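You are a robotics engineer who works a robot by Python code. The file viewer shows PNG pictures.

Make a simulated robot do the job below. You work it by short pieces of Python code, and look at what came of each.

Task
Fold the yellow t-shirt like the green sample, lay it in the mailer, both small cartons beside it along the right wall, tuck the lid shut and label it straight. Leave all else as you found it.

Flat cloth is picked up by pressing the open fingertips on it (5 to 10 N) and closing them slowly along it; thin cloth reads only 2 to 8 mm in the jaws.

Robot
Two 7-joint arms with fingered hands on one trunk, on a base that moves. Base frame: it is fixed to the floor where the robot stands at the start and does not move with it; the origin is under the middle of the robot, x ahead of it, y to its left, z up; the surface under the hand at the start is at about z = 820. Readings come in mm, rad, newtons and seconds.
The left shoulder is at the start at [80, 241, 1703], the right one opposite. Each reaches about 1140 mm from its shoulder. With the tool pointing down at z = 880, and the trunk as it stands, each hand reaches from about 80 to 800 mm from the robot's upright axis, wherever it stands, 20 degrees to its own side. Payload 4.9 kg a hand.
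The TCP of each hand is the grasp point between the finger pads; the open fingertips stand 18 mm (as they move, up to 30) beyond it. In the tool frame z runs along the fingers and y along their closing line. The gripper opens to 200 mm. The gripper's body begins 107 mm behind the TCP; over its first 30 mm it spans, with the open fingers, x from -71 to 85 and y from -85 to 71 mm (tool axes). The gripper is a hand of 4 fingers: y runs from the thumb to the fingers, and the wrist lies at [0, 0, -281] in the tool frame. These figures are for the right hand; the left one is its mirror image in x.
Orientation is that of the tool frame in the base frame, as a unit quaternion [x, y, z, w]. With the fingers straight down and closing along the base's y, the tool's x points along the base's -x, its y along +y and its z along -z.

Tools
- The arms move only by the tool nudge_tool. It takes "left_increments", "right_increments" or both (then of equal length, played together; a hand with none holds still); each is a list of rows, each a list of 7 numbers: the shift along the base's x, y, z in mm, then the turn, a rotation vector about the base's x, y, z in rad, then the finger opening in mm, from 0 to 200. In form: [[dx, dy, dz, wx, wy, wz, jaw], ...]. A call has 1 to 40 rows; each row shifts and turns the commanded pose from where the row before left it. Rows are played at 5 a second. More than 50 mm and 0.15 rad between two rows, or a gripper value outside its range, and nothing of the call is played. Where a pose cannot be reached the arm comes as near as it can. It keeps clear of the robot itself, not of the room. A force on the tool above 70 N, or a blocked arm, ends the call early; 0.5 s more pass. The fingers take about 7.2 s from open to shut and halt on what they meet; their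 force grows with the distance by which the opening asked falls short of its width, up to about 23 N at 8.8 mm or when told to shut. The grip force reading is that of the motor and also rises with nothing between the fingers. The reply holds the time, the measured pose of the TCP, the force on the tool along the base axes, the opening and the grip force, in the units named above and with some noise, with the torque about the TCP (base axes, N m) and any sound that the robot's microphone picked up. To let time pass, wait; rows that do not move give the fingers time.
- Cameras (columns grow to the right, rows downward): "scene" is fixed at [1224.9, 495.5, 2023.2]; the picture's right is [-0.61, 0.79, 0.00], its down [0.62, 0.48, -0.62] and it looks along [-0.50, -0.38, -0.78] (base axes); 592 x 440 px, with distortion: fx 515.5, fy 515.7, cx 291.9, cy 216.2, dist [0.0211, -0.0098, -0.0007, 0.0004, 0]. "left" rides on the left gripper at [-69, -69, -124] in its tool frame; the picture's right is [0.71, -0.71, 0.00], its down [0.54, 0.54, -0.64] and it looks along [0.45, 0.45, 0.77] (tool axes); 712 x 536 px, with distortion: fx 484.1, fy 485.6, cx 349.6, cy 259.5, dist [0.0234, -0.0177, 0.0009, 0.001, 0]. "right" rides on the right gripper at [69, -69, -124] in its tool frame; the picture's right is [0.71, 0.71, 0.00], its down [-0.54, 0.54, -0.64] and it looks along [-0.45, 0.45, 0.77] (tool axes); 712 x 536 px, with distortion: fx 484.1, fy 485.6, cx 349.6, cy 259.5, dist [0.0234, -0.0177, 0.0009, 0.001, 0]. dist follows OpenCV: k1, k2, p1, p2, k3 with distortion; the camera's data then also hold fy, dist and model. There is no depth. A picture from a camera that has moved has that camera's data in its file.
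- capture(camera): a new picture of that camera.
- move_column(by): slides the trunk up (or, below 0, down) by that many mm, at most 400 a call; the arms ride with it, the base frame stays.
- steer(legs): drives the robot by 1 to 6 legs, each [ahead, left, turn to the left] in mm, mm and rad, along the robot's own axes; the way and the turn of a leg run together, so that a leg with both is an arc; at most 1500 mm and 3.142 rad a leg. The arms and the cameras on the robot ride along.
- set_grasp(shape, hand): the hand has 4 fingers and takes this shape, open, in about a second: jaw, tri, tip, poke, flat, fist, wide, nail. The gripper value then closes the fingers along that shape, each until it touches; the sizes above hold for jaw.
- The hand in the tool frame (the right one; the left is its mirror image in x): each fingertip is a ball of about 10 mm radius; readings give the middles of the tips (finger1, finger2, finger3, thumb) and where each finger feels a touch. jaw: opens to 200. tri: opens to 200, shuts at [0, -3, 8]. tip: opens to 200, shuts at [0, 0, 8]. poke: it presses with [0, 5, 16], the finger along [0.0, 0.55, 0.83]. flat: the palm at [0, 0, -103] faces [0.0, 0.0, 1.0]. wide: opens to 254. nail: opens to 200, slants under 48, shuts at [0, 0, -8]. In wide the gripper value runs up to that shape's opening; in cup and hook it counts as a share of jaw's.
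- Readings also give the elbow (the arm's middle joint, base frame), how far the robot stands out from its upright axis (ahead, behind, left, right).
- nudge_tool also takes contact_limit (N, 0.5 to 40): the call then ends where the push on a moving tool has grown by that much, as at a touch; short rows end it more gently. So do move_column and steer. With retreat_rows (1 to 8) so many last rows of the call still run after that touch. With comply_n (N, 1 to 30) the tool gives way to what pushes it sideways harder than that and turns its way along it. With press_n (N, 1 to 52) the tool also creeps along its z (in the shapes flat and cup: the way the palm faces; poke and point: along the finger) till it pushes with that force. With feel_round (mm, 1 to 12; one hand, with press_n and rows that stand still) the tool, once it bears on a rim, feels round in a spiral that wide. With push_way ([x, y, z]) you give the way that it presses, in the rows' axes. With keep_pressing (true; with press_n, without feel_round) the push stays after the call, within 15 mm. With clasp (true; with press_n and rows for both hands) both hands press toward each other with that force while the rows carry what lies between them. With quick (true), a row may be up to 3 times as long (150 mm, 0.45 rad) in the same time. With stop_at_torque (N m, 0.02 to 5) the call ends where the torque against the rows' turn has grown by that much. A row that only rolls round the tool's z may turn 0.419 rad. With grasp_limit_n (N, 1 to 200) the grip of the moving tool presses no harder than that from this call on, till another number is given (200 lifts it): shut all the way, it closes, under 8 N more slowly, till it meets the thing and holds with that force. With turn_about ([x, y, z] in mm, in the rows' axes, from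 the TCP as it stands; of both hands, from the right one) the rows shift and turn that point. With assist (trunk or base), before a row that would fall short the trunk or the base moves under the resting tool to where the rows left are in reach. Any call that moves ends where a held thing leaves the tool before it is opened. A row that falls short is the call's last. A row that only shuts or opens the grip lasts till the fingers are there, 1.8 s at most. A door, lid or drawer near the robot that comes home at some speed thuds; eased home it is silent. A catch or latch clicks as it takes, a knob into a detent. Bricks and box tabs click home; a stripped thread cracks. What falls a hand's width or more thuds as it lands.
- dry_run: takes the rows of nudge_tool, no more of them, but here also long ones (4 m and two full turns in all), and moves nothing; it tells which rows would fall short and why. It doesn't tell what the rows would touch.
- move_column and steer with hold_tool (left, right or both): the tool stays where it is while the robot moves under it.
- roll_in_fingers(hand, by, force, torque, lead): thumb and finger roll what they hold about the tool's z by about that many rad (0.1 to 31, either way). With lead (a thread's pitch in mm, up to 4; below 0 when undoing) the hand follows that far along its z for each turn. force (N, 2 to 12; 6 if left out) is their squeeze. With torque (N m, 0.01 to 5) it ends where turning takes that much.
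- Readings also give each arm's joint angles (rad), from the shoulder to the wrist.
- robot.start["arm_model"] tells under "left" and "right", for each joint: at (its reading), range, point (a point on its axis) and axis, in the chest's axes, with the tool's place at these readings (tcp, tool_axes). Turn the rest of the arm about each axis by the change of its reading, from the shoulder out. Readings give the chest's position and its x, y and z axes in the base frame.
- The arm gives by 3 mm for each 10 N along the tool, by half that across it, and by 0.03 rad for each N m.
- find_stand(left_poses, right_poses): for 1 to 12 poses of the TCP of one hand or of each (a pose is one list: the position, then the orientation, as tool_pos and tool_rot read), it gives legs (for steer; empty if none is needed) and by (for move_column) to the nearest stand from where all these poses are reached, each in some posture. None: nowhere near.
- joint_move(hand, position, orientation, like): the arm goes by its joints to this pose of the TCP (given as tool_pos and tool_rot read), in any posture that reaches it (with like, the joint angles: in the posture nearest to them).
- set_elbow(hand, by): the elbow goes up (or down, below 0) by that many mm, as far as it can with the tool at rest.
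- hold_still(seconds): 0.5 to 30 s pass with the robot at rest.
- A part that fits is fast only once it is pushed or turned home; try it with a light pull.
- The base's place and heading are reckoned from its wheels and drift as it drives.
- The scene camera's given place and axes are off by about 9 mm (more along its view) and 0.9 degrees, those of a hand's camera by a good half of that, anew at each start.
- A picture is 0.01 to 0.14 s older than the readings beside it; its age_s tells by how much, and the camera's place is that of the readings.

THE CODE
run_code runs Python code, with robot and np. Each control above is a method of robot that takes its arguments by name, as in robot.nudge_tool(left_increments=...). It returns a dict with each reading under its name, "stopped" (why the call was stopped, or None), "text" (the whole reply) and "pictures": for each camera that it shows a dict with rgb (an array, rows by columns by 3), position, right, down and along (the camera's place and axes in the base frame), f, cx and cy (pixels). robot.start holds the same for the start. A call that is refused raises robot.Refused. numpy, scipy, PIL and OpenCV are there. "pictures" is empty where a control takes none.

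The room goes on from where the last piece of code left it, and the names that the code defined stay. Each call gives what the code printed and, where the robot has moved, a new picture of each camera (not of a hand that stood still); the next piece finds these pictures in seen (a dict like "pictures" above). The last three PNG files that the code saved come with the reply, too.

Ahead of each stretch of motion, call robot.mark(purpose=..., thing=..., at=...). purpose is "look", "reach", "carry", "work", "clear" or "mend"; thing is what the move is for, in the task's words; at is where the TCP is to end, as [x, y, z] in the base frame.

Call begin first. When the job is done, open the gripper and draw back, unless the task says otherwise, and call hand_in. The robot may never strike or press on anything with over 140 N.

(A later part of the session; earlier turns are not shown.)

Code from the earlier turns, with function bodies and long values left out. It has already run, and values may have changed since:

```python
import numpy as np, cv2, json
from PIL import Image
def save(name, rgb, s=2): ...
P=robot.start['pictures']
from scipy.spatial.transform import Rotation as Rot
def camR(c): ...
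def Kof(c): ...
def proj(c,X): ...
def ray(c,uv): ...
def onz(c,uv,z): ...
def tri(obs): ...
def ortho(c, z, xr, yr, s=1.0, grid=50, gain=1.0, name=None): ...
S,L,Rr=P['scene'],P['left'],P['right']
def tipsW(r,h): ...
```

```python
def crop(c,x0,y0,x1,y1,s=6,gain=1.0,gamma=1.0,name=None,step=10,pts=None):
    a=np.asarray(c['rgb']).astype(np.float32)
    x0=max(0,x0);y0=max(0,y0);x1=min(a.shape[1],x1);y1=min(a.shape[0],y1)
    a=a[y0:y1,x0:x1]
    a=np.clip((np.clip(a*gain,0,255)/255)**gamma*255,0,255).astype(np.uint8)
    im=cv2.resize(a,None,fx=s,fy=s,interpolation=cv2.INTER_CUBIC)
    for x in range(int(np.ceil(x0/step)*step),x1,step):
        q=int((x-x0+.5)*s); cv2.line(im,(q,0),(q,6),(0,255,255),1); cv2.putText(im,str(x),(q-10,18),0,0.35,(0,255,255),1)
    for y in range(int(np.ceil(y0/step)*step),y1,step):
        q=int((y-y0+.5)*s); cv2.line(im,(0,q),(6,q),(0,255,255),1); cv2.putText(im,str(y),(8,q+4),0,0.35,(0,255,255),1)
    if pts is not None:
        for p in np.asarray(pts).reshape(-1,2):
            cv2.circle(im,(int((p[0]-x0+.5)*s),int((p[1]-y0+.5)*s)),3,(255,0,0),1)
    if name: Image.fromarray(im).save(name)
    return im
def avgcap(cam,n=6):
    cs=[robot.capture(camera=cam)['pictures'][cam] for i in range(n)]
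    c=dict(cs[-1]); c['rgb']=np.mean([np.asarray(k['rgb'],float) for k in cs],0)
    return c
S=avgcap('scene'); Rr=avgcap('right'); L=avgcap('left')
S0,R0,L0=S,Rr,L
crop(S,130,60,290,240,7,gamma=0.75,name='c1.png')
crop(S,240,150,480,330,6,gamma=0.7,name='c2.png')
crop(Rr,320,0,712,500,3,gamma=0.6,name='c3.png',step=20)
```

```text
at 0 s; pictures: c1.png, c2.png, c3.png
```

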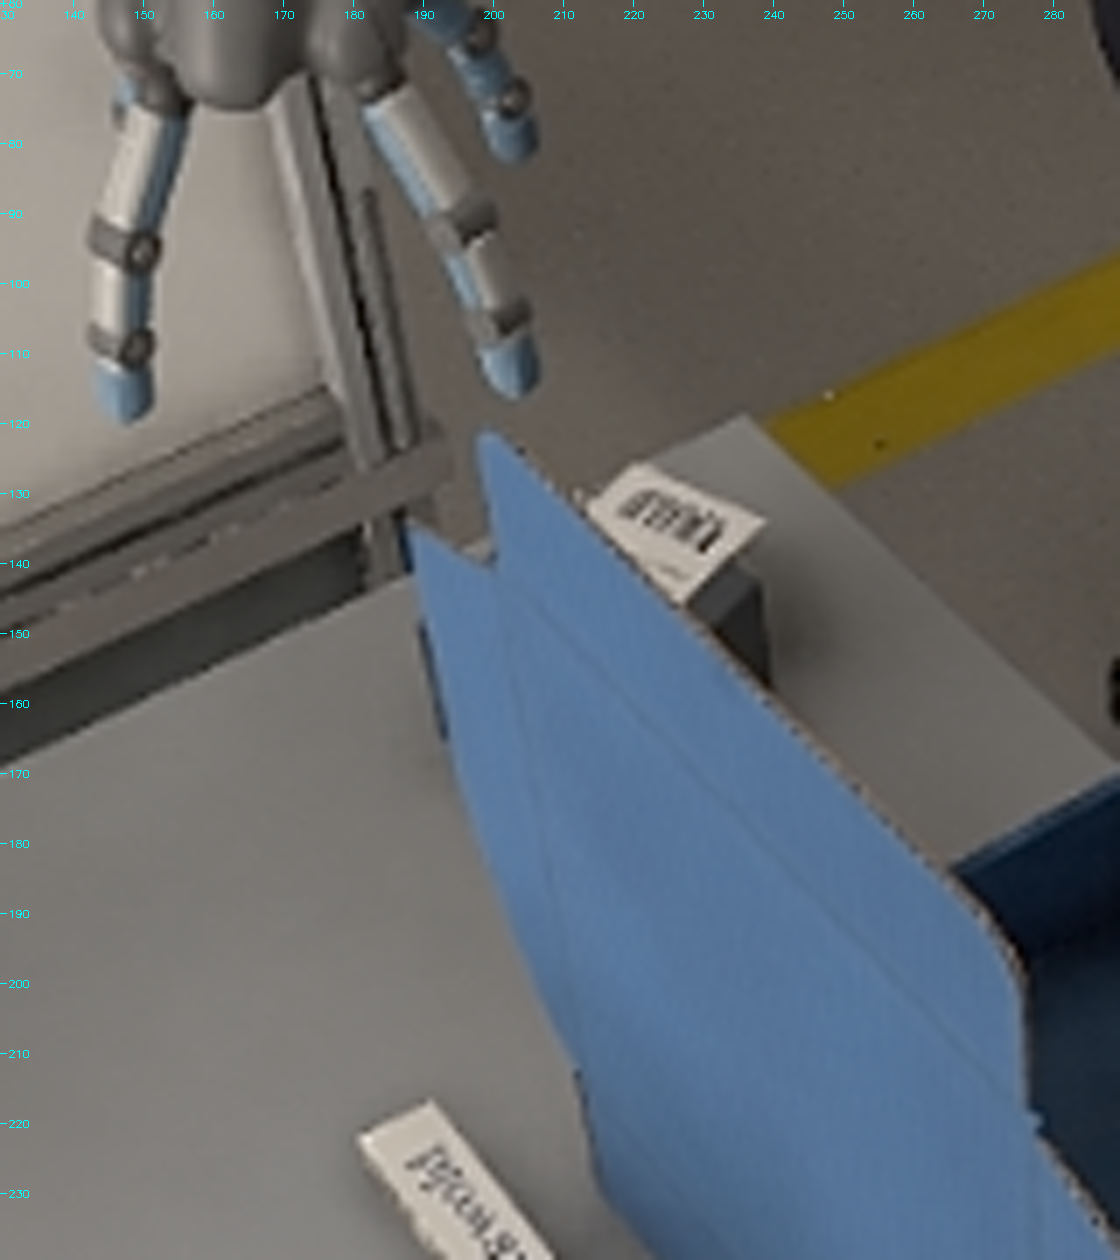

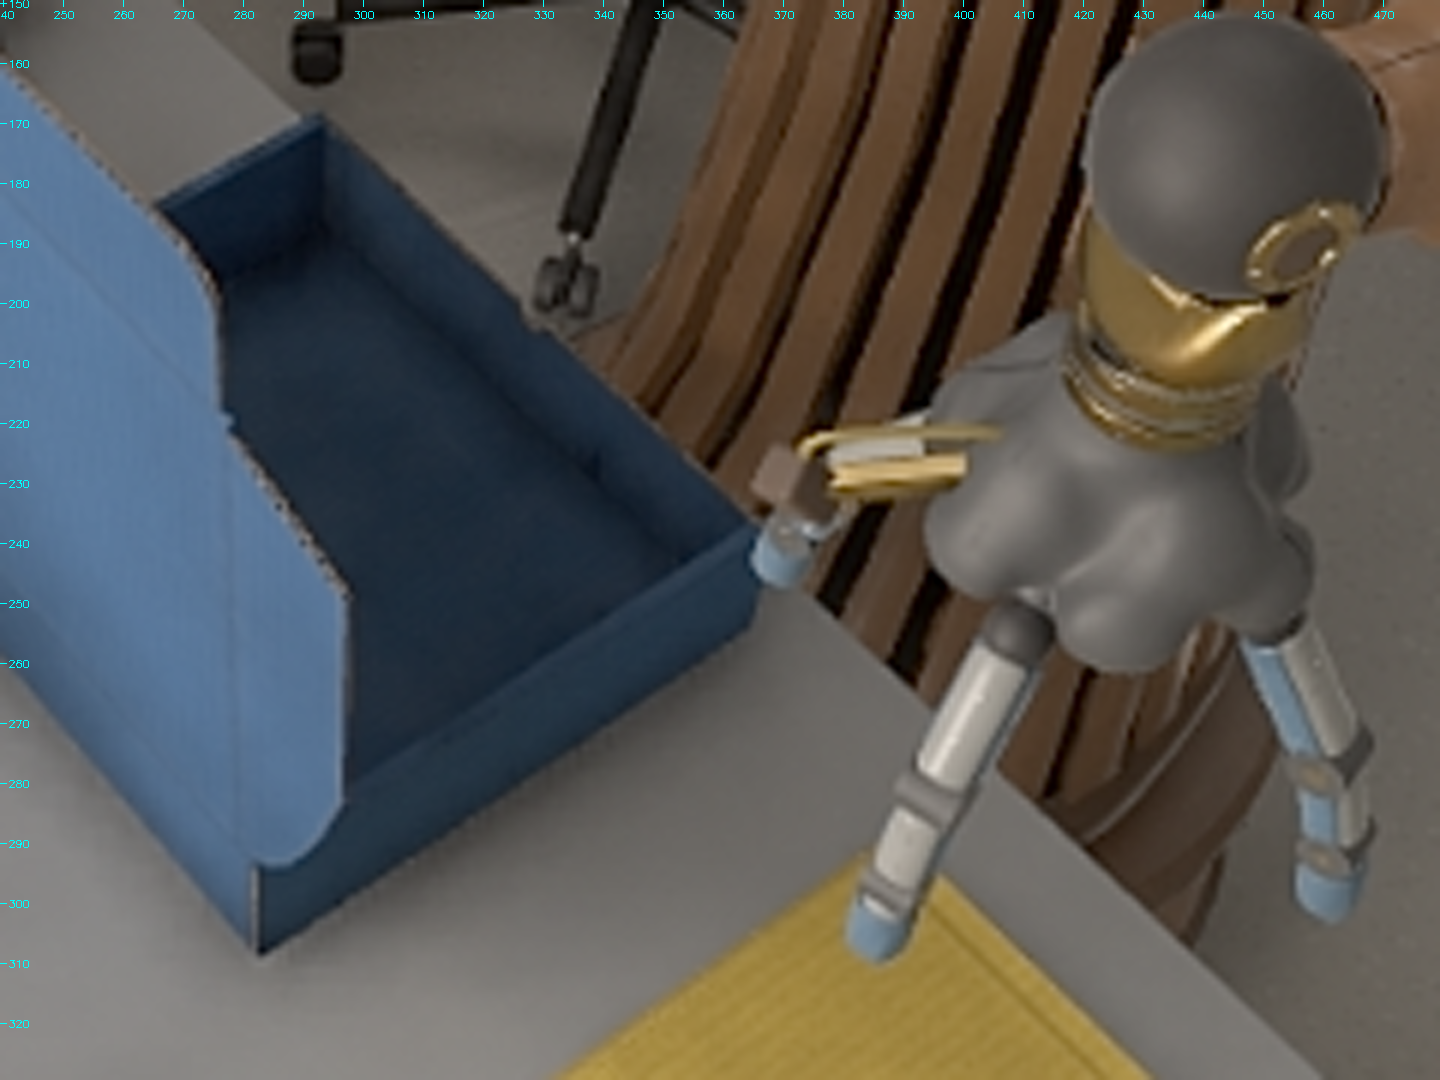

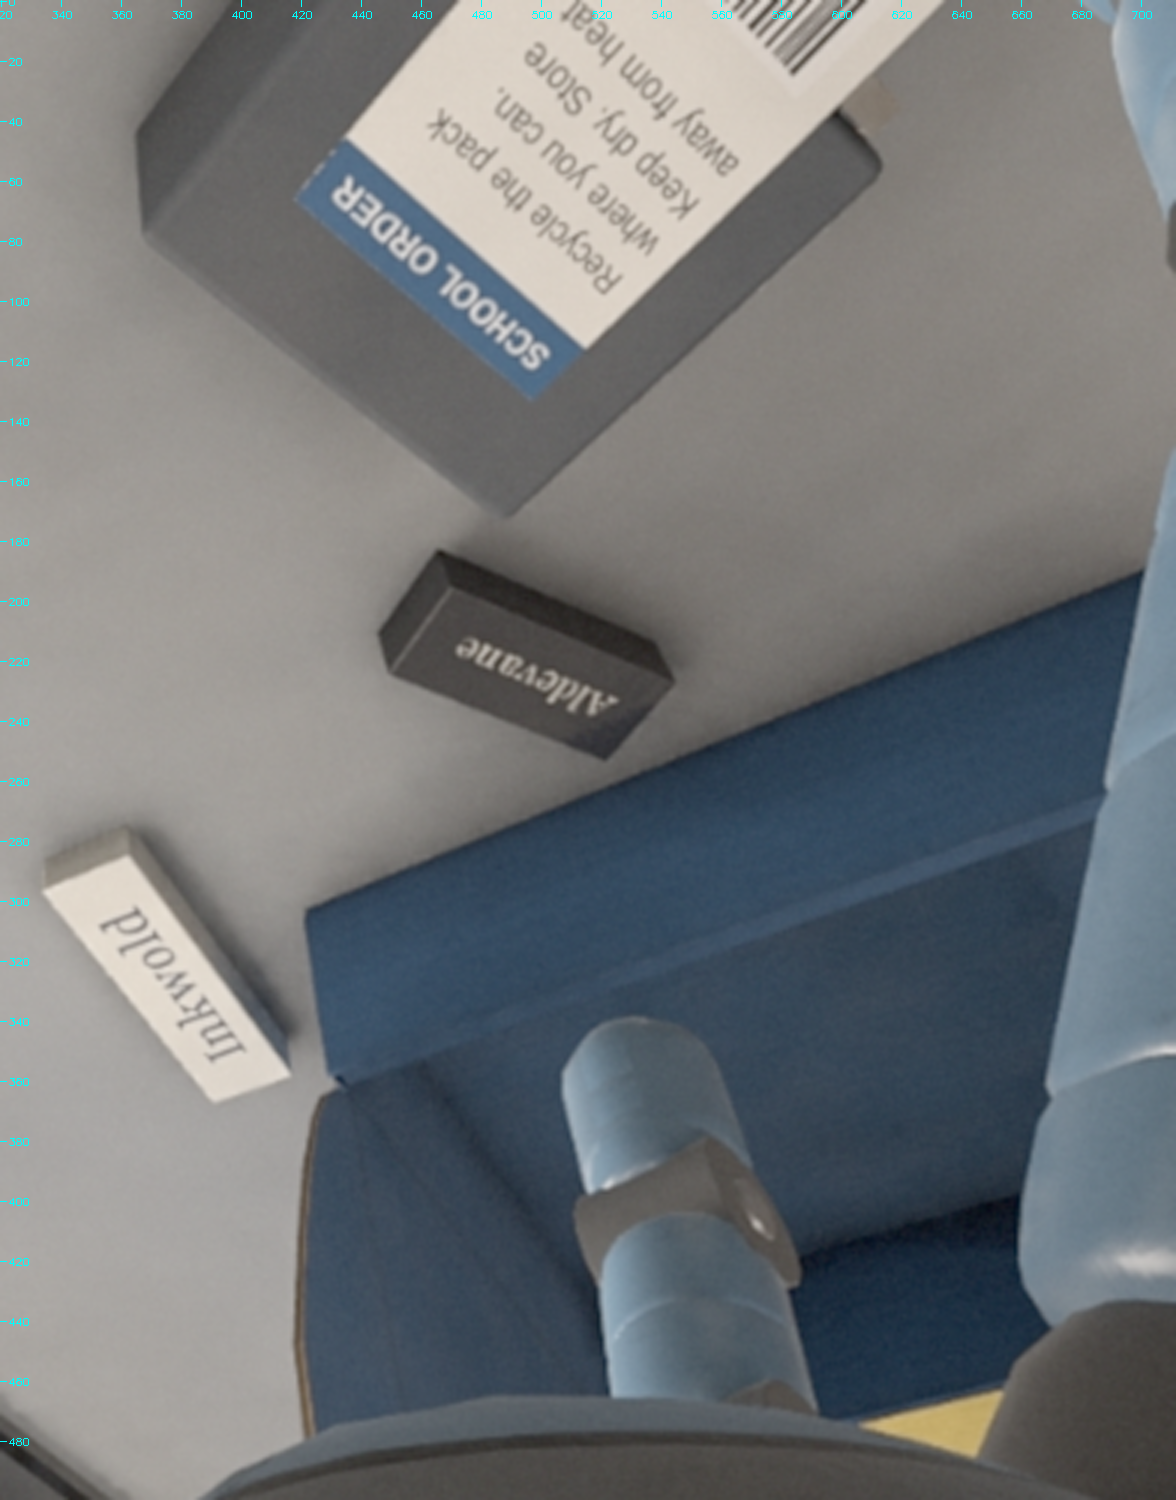

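```python
from scipy.optimize import least_squares
CORR={'scene':np.zeros(6),'left':np.zeros(6),'right':np.zeros(6)}
def corr(c,name,p=None):
    p=CORR[name] if p is None else p
    R0_=camR(c); R1=Rot.from_rotvec(p[:3]).as_matrix()@R0_
    d=dict(c); d['right'],d['down'],d['along']=R1; d['position']=np.asarray(c['position'],float)+p[3:]@R0_
    return d
OBS=[]  # (camname, camdata, pointname or xyz, uv, sigma)
tl,tr=tipsW(robot.start,'left'),tipsW(robot.start,'right')
OBS+=[('scene',S0,tr[2],(147.4,116.1),.7),('scene',S0,tr[1],(202.6,112.5),.7),('scene',S0,tr[0],(202.6,79.1),.7),
      ('scene',S0,tl[0],(385.7,305.3),.7),('scene',S0,tl[1],(460.8,298.3),.7),('scene',S0,tl[3],(369.5,242.8),.7),
      ('scene',S0,'ink_a',(191.2,216.6),.5),('right',R0,'ink_a',(362.8,283.8),.7),
      ('scene',S0,'ink_b',(180.5,222.1),.5),('right',R0,'ink_b',(333.8,296.2),.7),
      ('scene',S0,'ink_d',(215.0,247.0),.5),('right',R0,'ink_d',(416.5,357.8),.7),
      ('scene',S0,'T_box_br',(215.2,229.5),1),('right',R0,'T_box_br',(421.2,303.2),.7),
      ('scene',S0,'box_brt',(211.9,212.6),1),('right',R0,'box_brt',(429.5,357.2),1.5),
      ('scene',S0,'T_hemL',(496,394),.7),('left',L0,'T_hemL',(184.8,222.8),1),
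      ('left',L0,tl[1],(175.3,376),3),('left',L0,tl[2],(522,377.5),3),
      ('right',R0,tr[1],(530,363),3),('right',R0,tr[2],(180.5,363),3)]
def BA(OBS,zT=None,verbose=True):
    names=sorted({o[2] for o in OBS if isinstance(o[2],str)})
    X0=[]
    for n in names:
        ob=[(corr(o[1],o[0]),o[3]) for o in OBS if isinstance(o[2],str) and o[2]==n]
        X0.append(tri(ob)[0] if len(ob)>1 else onz(ob[0][0],ob[0][1],820)[0])
    cn=['scene','left','right']
    x0=np.r_[np.concatenate([CORR[k] for k in cn]),820,np.ravel(X0)]
    sig={'scene':np.r_[[.01]*3,5,5,8],'left':np.r_[[.006]*3,3,3,4],'right':np.r_[[.006]*3,3,3,4]}
    def f(x):
        r=[];C={k:x[6*i:6*i+6] for i,k in enumerate(cn)}; X=dict(zip(names,x[19:].reshape(-1,3)))
        for cam,c,pt,uv,s in OBS:
            r.extend((proj(corr(c,cam,C[cam]),X[pt] if isinstance(pt,str) else pt)[0]-uv)/s)
        for k in cn: r.extend(C[k]/sig[k])
        r.append((x[18]-820)/10 if zT is None else (x[18]-zT)/0.5)
        for n in names:
            if n.startswith('T_'): r.append((X[n][2]-x[18])/1.5)
        return np.array(r)
    s=least_squares(f,x0,x_scale='jac',loss='soft_l1',f_scale=2)
    for i,k in enumerate(cn): CORR[k]=s.x[6*i:6*i+6]
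    X=dict(zip(names,s.x[19:].reshape(-1,3)))
    if verbose:
        print('zT',s.x[18].round(1)); 
        for k in cn: print(k,np.degrees(CORR[k][:3]).round(2),CORR[k][3:].round(1))
        for n in names: print(n,X[n].round(1))
        print(np.round(s.fun[:2*len(OBS)].reshape(-1,2),1).tolist())
    return X
X=BA(OBS)
Sc=corr(S0,'scene'); Rc=corr(R0,'right'); Lc=corr(L0,'left')
print('box bottom',onz(Sc,[(282.5,308.7),(364.8,254.2),(215.2,229.5)],820))
for z in (880,890,900): print(z,onz(Sc,[(281.8,294.2),(365.8,237.3),(292.8,168.5),(211.9,212.6)],z))
print('table edge',onz(Lc,[(50,347),(650,39)],820),onz(Sc,[(235.9,118.8),(575,439),(63,202)],820))
```

```text
zT 819.7
scene [-0.7   1.08  1.07] [  1.    0.3 -11.6]
left [-0.01  0.13  0.05] [ 0.6 -1.6 -2.3]
right [ 0.01  0.05 -0.03] [-1.8  2.  -1.6]
T_box_br [ 645.1 -271.7  820.1]
T_hemL [578.9 588.1 819.2]
box_brt [ 644.7 -273.1  899.1]
ink_a [ 661.6 -352.4  836.5]
ink_b [ 696.5 -361.8  836.7]
ink_d [ 699.2 -218.1  837.9]
[[0.1, -0.2], [-0.7, -1.0], [-0.6, 0.4], [-0.1, -0.3], [0.4, 0.3], [0.5, 0.7], [0.5, -0.1], [-0.2, 0.0], [0.4, -0.0], [-0.2, 0.0], [-0.6, 0.1], [0.4, -0.0], [0.1, 0.4], [-0.0, -0.1], [-0.1, 0.0], [0.1, -0.0], [-0.1, -0.4], [-0.3, 0.1], [-0.0, -0.4], [0.5, 0.0], [-0.1, 0.8], [-0.0, -0.3]]
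box bottom [[ 722.5   52.7  820. ]
 [ 439.   123.6  820. ]
 [ 644.  -272.9  820. ]]
880 [[ 716.5   46.6  880. ]
 [ 428.4  112.2  880. ]
 [ 347.4 -215.5  880. ]
 [ 634.4 -285.8  880. ]]
890 [[ 720.9   50.6  890. ]
 [ 435.4  115.6  890. ]
 [ 355.1 -209.3  890. ]
 [ 639.6 -279.   890. ]]
900 [[ 725.4   54.5  900. ]
 [ 442.4  119.   900. ]
 [ 362.8 -203.1  900. ]
 [ 644.8 -272.2  900. ]]
table edge [[593.2 890.5 820. ]
 [410.3 155.  820. ]] [[ 235.8 -568.9  820. ]
 [ 563.6  767.8  820. ]
 [ 863.  -716.2  820. ]]
at 0 s; pictures: none, as the robot has not moved
```

```python
TH=np.radians(13.9)
RT=np.array([[np.cos(TH),np.sin(TH),0],[-np.sin(TH),np.cos(TH),0],[0,0,1]])  # table axes (u,v,z) as columns in base
def T2B(p): return np.asarray(p,float)@RT.T
def B2T(p): return np.round(np.asarray(p,float)@RT,1)
def camT(c):
    d=dict(c)
    for k in ('position','right','down','along'): d[k]=np.asarray(c[k],float)@RT
    return d
ST={'r':robot.start}
def upd(r,show=True):
    ST['r']={**ST['r'],**r}
    if show:
        print('t',r.get('t'),'stopped',r['stopped'])
        extra=[l for l in r['text'].split('\n') if not any(l.startswith(k) for k in ('t:','left_','right_','trunk','robot x','stands','chest'))]
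        if extra: print(extra)
        for h in ('left','right'):
            q=ST['r']
            print(h,'T',B2T(q[h+'_tool_pos']),'F',B2T(q[h+'_force']),'w',q[h+'_gripper_width'],'gf',q[h+'_finger_force'],'elb',B2T(q[h+'_elbow']))
    return r
def pose(h): return np.array(ST['r'][h+'_tool_pos'],float),Rot.from_quat(ST['r'][h+'_tool_rot'])
RDOWN=Rot.from_quat([0,1,0,0])
def ori(yaw,tiltax=None,tilt=0):
    # yaw (deg) relative to table axes; tilt (deg) about a table-frame axis
    R_=Rot.from_euler('z',yaw,degrees=True)*RDOWN
    if tiltax is not None: R_=Rot.from_rotvec(np.array(tiltax,float)/np.linalg.norm(tiltax)*np.radians(tilt))*R_
    return Rot.from_matrix(RT)*R_
def rows_from(ps,Rs,js):
    return [[*map(float,ps[i+1]-ps[i]),*map(float,(Rs[i+1]*Rs[i].inv()).as_rotvec()),float(js[i+1])] for i in range(len(ps)-1)]
def line(h,pT,R1=None,jaw=None,n=None,step=35,astep=0.12,j0=None):
    p0,R0_=pose(h); p1=T2B(pT); R1=R0_ if R1 is None else R1
    j0=ST['r'][h+'_gripper_width'] if j0 is None else j0; jaw=j0 if jaw is None else jaw
    rv=(R1*R0_.inv()).as_rotvec()
    if n is None: n=int(max(2,np.ceil(np.linalg.norm(p1-p0)/step),np.ceil(np.linalg.norm(rv)/astep)))
    s=np.linspace(0,1,n+1)
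    return rows_from([p0+(p1-p0)*k for k in s],[Rot.from_rotvec(rv*k)*R0_ for k in s],[min(200,max(0,jaw))]*(n+1))
print(B2T(pose('left')[0]),B2T(pose('right')[0]))
tgt=np.array([560,600,1150.])
rows=line('left',tgt,ori(-90),200)
print(len(rows),robot.dry_run(left_increments=rows)['text'])
```

```text
[ 504.5  451.8 1120.4] [ 605.8 -408.5 1090. ]
16 every row is in reach
left fingertips at the last pose, as now bent (base frame): [[660.0, 342.0, 1142.0], [793.0, 423.0, 1142.0], [713.0, 556.0, 1142.0], [580.0, 475.0, 1142.0]]
at 0 s; pictures: scene
```

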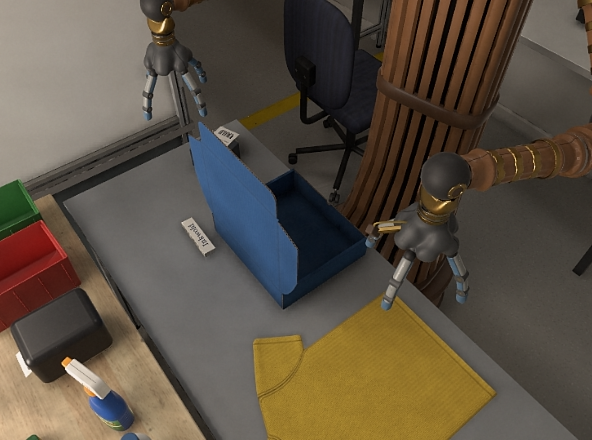

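```python
tgt=np.array([560,500,1150.])
robot.mark(purpose='look',thing='green sample',at=T2B(tgt).tolist())
r=upd(robot.set_grasp(shape='tip',hand='left'))
print(r['left_fingertips'])
r=upd(robot.nudge_tool(left_increments=line('left',tgt,ori(-90),200)))
print(r['left_fingertips'],r['left_joint angles'])
L1=avgcap('left',4)
save('l1.png',L1['rgb'],2)
ortho(camT(corr(L1,'left')),822,(330,1050),(200,1200),1.5,name='o1.png',gain=1.2)
```

```text
t 0.9 stopped None
left T [ 504.4  451.4 1120.8] F [-0.5  0.1 -0.5] w 199.9 gf 0.2 elb [  98.3  547.7 1373. ]
right T [ 605.7 -408.7 1089.9] F [-0.   0.6 -0.7] w 199.9 gf 0.0 elb [ 194.8 -483.4 1348. ]
[[-142.1, 0.1, -10.1], [0.2, 110.4, 8.6], [140.4, 0.3, -7.2], [-0.3, -110.5, 7.9]]
t 5.2 stopped None
["left joints allow a turn about the tool's z of: [3.491, -3.142]"]
left T [ 559.4  500.3 1149.3] F [-2.2 -0.   1.1] w 199.4 gf 0.1 elb [ 168.1  627.8 1505. ]
right T [ 605.7 -408.3 1090. ] F [-0.9  1.9 -0.9] w 199.9 gf 0.1 elb [ 194.8 -483.4 1349. ]
[[-145.8, -0.7, -13.7], [0.2, 110.4, 8.6], [145.5, -1.1, -13.6], [-0.3, -110.5, 7.9]] [1.052, 1.126, -1.747, 1.632, 1.115, -1.44, 0.408]
at 5 s; pictures: scene, left, l1.png, o1.png
```

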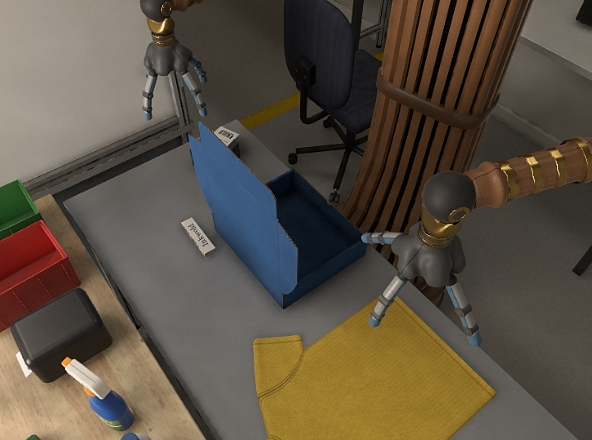

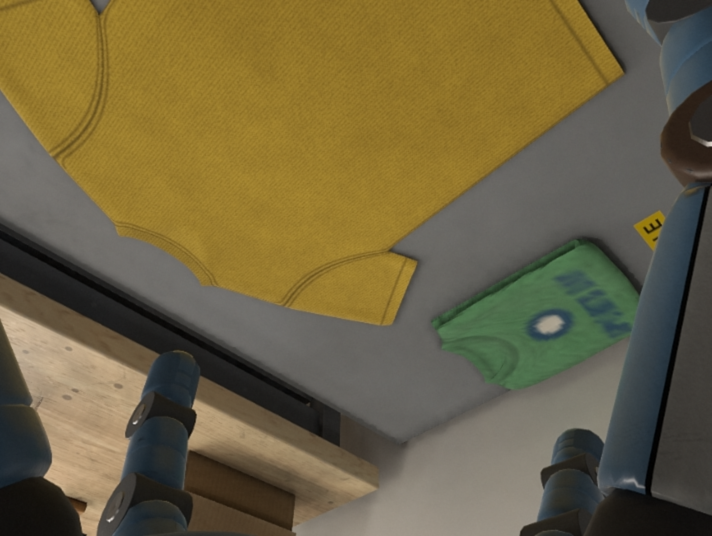

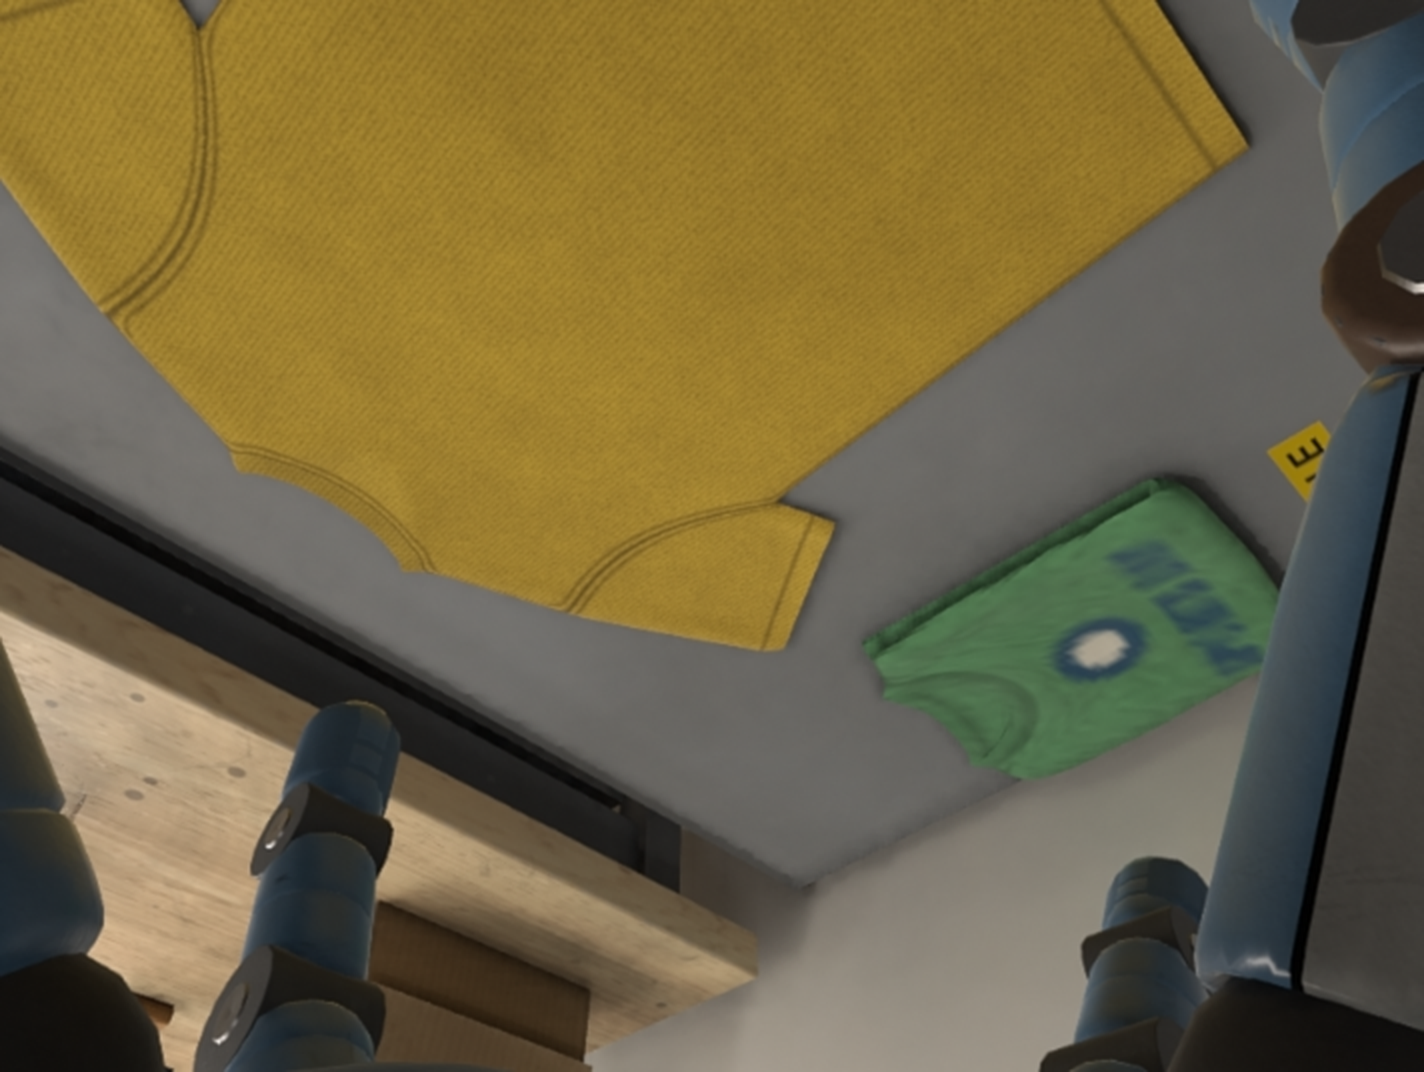

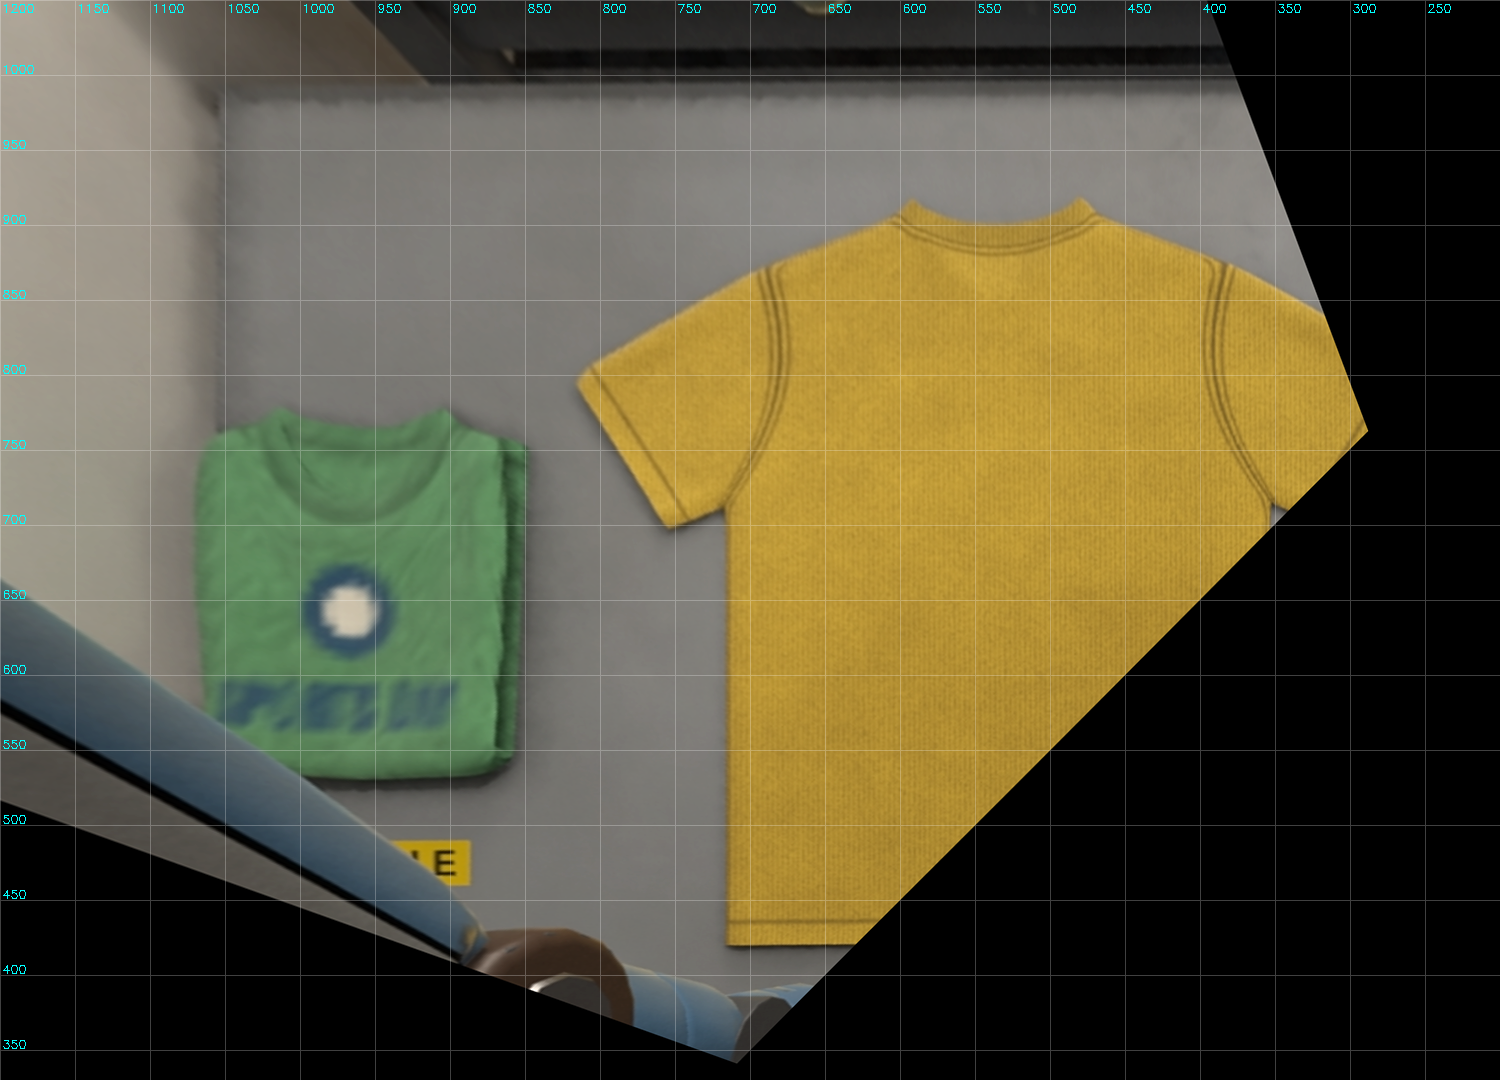

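```python
crop(L1,420,220,660,400,6,gain=1.3,gamma=0.9,name='c1.png')
ortho(camT(corr(L1,'left')),838,(480,820),(800,1100),3,name='o1.png',gain=1.4,grid=20)
LT=camT(corr(L1,'left'))
print(onz(LT,np.array([(1250,146),(780,499),(836,523),(783,650),(565,608),(427,572),(405,570),(237,470),(228,445),(105,312),(199,28)])/2-.25,822))
ST_=camT(corr(S0,'scene'))
print(onz(ST_,np.array([(1489,1183),(915,1047),(901,1005),(762,1018),(776,1192)])/3-.33,822))
```

```text
[[419.6 716.1 822. ]
 [709.2 718.  822. ]
 [697.4 755.9 822. ]
 [795.3 817.1 822. ]
 [869.9 686.2 822. ]
 [907.2 603.7 822. ]
 [915.6 592.9 822. ]
 [918.2 479.3 822. ]
 [905.5 467.  822. ]
 [873.2 381.9 822. ]
 [714.  352.5 822. ]]
[[422.5 710.7 822. ]
 [712.  349.8 822. ]
 [698.  312.6 822. ]
 [799.1 251.1 822. ]
 [873.6 379.6 822. ]]
at 5 s; pictures: c1.png, o1.png
```

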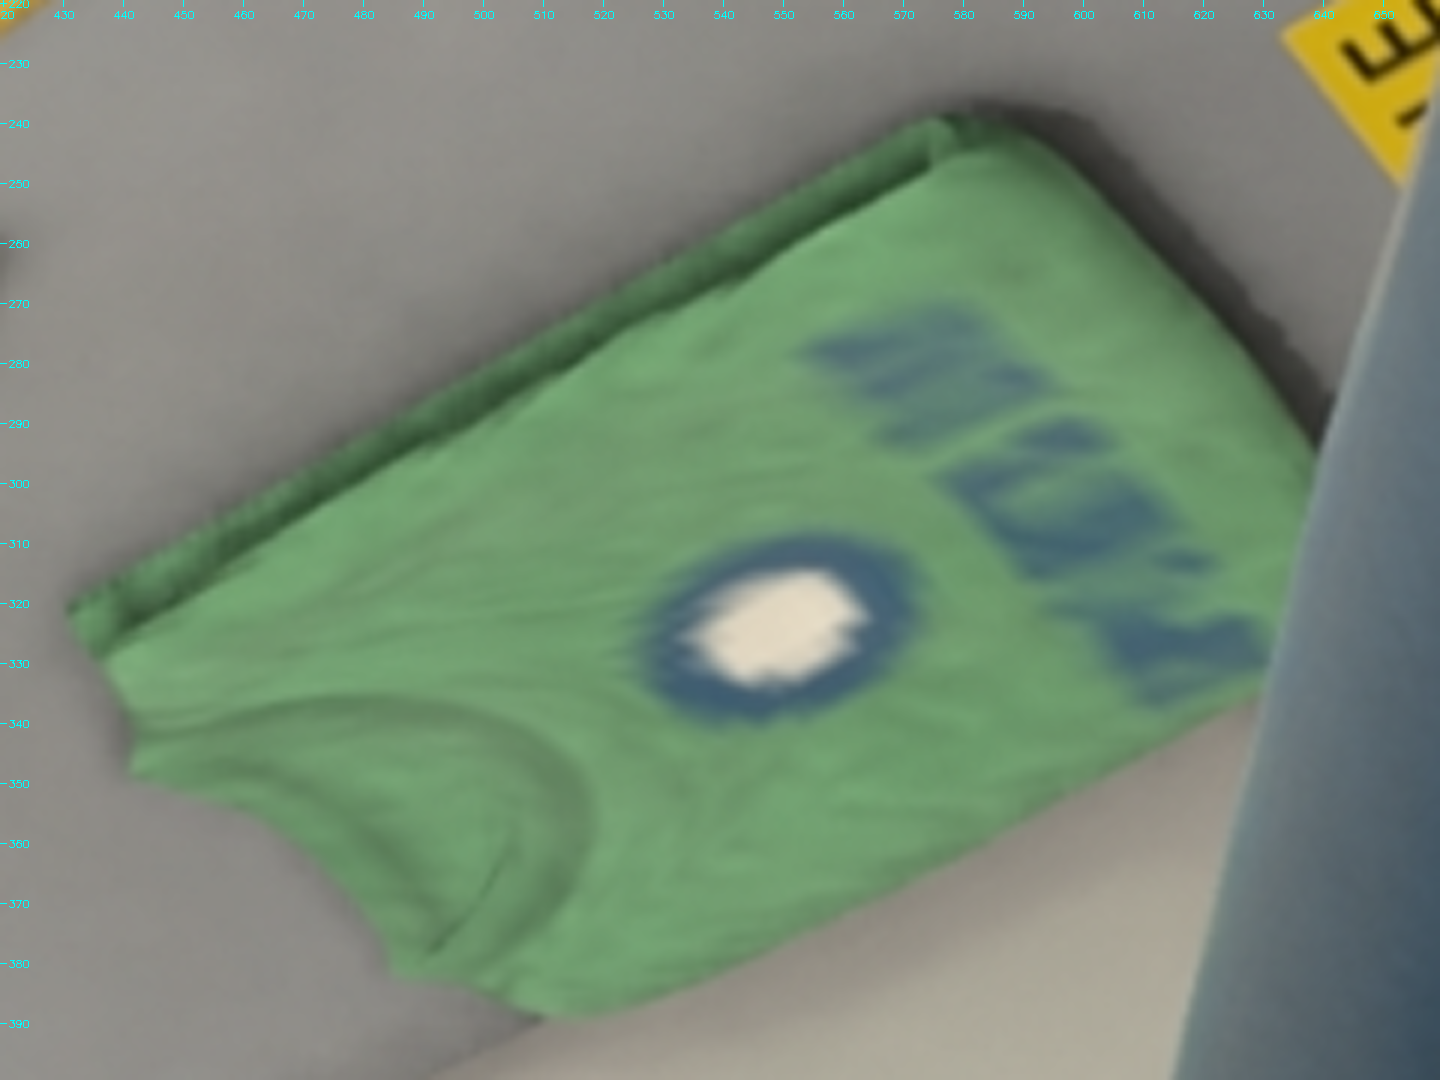

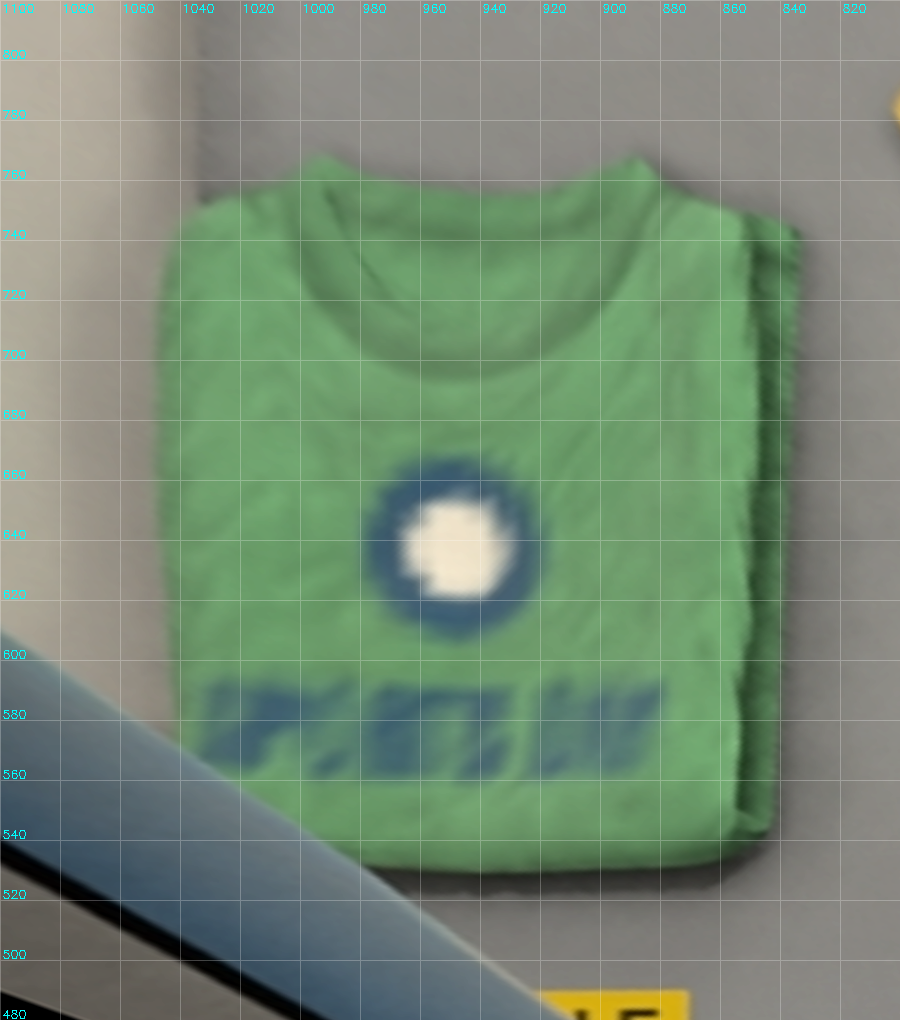

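```python
def onv(c,uv,v):
    d=ray(c,uv); o=np.asarray(c['position'],float); t=(v-o[1])/d[:,1]; return np.round(o+d*t[:,None],1)
def onu(c,uv,u):
    d=ray(c,uv); o=np.asarray(c['position'],float); t=(u-o[0])/d[:,0]; return np.round(o+d*t[:,None],1)
print('box', onz(ST_,[(282.5,308.7),(364.8,254.2),(215.2,229.5)],820), onz(ST_,[(281.8,294.2),(365.8,237.3),(292.8,168.5),(211.9,212.6)],898))
for v in (210,215,220,225): print(v,onv(ST_,[(277.5,219.5),(278.5,260),(279,285)],v))
for v in (-95,-100,-105,-110): print(v,onv(ST_,[(200.5,140.9),(207,180),(198.5,120.9)],v))
for u in (690,700,710,720,740): print(u,onu(ST_,[(297.3,249.2),(296.7,283.3),(187.4,133.1),(198.5,120.9),(265,184),(276,199)],u).tolist())
RT0=camT(corr(R0,'right'))
for u in (690,700,710,720,740): print(u,onu(RT0,[(427,365),(421,395),(418,445),(422,478)],u).tolist())
S1=avgcap('scene',6)
crop(S1,170,105,320,320,6,gain=1.2,name='c1.png')
```

```text
box [[ 688.7  224.7  820. ]
 [ 396.4  225.4  820. ]
 [ 690.7 -110.3  820. ]] [[ 690.4  226.2  898. ]
 [ 399.6  220.8  898. ]
 [ 399.7 -111.5  898. ]
 [ 690.6 -110.9  898. ]]
210 [[ 683.6  210.  1177.4]
 [ 685.2  210.  1026.9]
 [ 686.8  210.   917.4]]
215 [[ 687.   215.  1184.9]
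 [ 688.6  215.  1035.7]
 [ 690.2  215.   927.2]]
220 [[ 690.4  220.  1192.3]
 [ 692.   220.  1044.5]
 [ 693.5  220.   936.9]]
225 [[ 693.8  225.  1199.8]
 [ 695.4  225.  1053.2]
 [ 696.9  225.   946.7]]
-95 [[ 691.2  -95.  1184.3]
 [ 693.6  -95.  1048.8]
 [ 686.8  -95.  1244.1]]
-100 [[ 689.  -100.  1179.4]
 [ 691.4 -100.  1043.2]
 [ 684.6 -100.  1239.6]]
-105 [[ 686.8 -105.  1174.6]
 [ 689.2 -105.  1037.6]
 [ 682.4 -105.  1235.1]]
-110 [[ 684.7 -110.  1169.8]
 [ 687.1 -110.  1031.9]
 [ 680.2 -110.  1230.6]]
690 [[690.0, 288.0, 1161.0], [690.0, 286.9, 1026.9], [690.0, -169.2, 1156.1], [690.0, -87.8, 1250.5], [690.0, 179.6, 1266.4], [690.0, 216.9, 1254.4]]
700 [[700.0, 300.8, 1183.7], [700.0, 299.8, 1053.1], [700.0, -144.4, 1178.9], [700.0, -65.2, 1270.9], [700.0, 195.3, 1286.4], [700.0, 231.7, 1274.6]]
710 [[710.0, 313.7, 1206.4], [710.0, 312.7, 1079.3], [710.0, -119.7, 1201.7], [710.0, -42.5, 1291.2], [710.0, 210.9, 1306.3], [710.0, 246.4, 1294.9]]
720 [[720.0, 326.6, 1229.1], [720.0, 325.5, 1105.5], [720.0, -94.9, 1224.5], [720.0, -19.9, 1311.6], [720.0, 226.6, 1326.3], [720.0, 261.1, 1315.2]]
740 [[740.0, 352.3, 1274.5], [740.0, 351.3, 1157.8], [740.0, -45.3, 1270.2], [740.0, 25.4, 1352.3], [740.0, 258.0, 1366.2], [740.0, 290.5, 1355.7]]
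690 [[690.0, -125.7, 919.8], [690.0, -152.3, 969.4], [690.0, -172.4, 1025.0], [690.0, -172.2, 1049.9]]
700 [[700.0, -98.0, 897.4], [700.0, -126.6, 950.7], [700.0, -148.2, 1010.5], [700.0, -148.1, 1037.3]]
710 [[710.0, -70.3, 874.9], [710.0, -100.9, 932.1], [710.0, -124.0, 996.0], [710.0, -123.9, 1024.7]]
720 [[720.0, -42.6, 852.5], [720.0, -75.2, 913.4], [720.0, -99.8, 981.5], [720.0, -99.7, 1012.1]]
740 [[740.0, 12.9, 807.6], [740.0, -23.8, 876.0], [740.0, -51.4, 952.6], [740.0, -51.3, 986.9]]
at 5 s; pictures: c1.png
```

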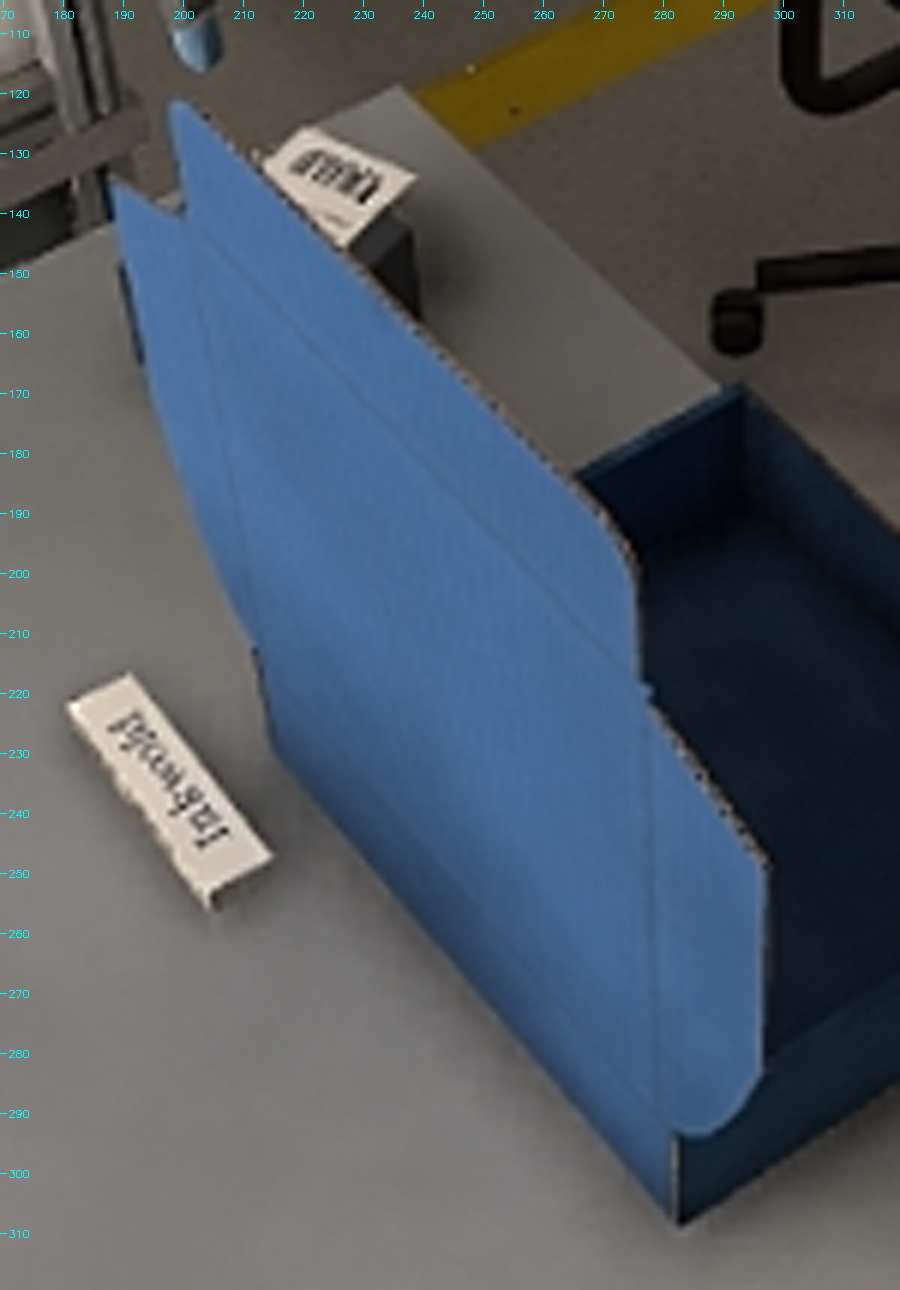

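```python
ortho(LT,822,(680,940),(440,840),4,name='o1.png',gain=1.3,grid=20)
crop(L1,90,200,440,340,4,gain=1.3,name='c1.png',step=20)
```

```text
at 5 s; pictures: o1.png, c1.png
```

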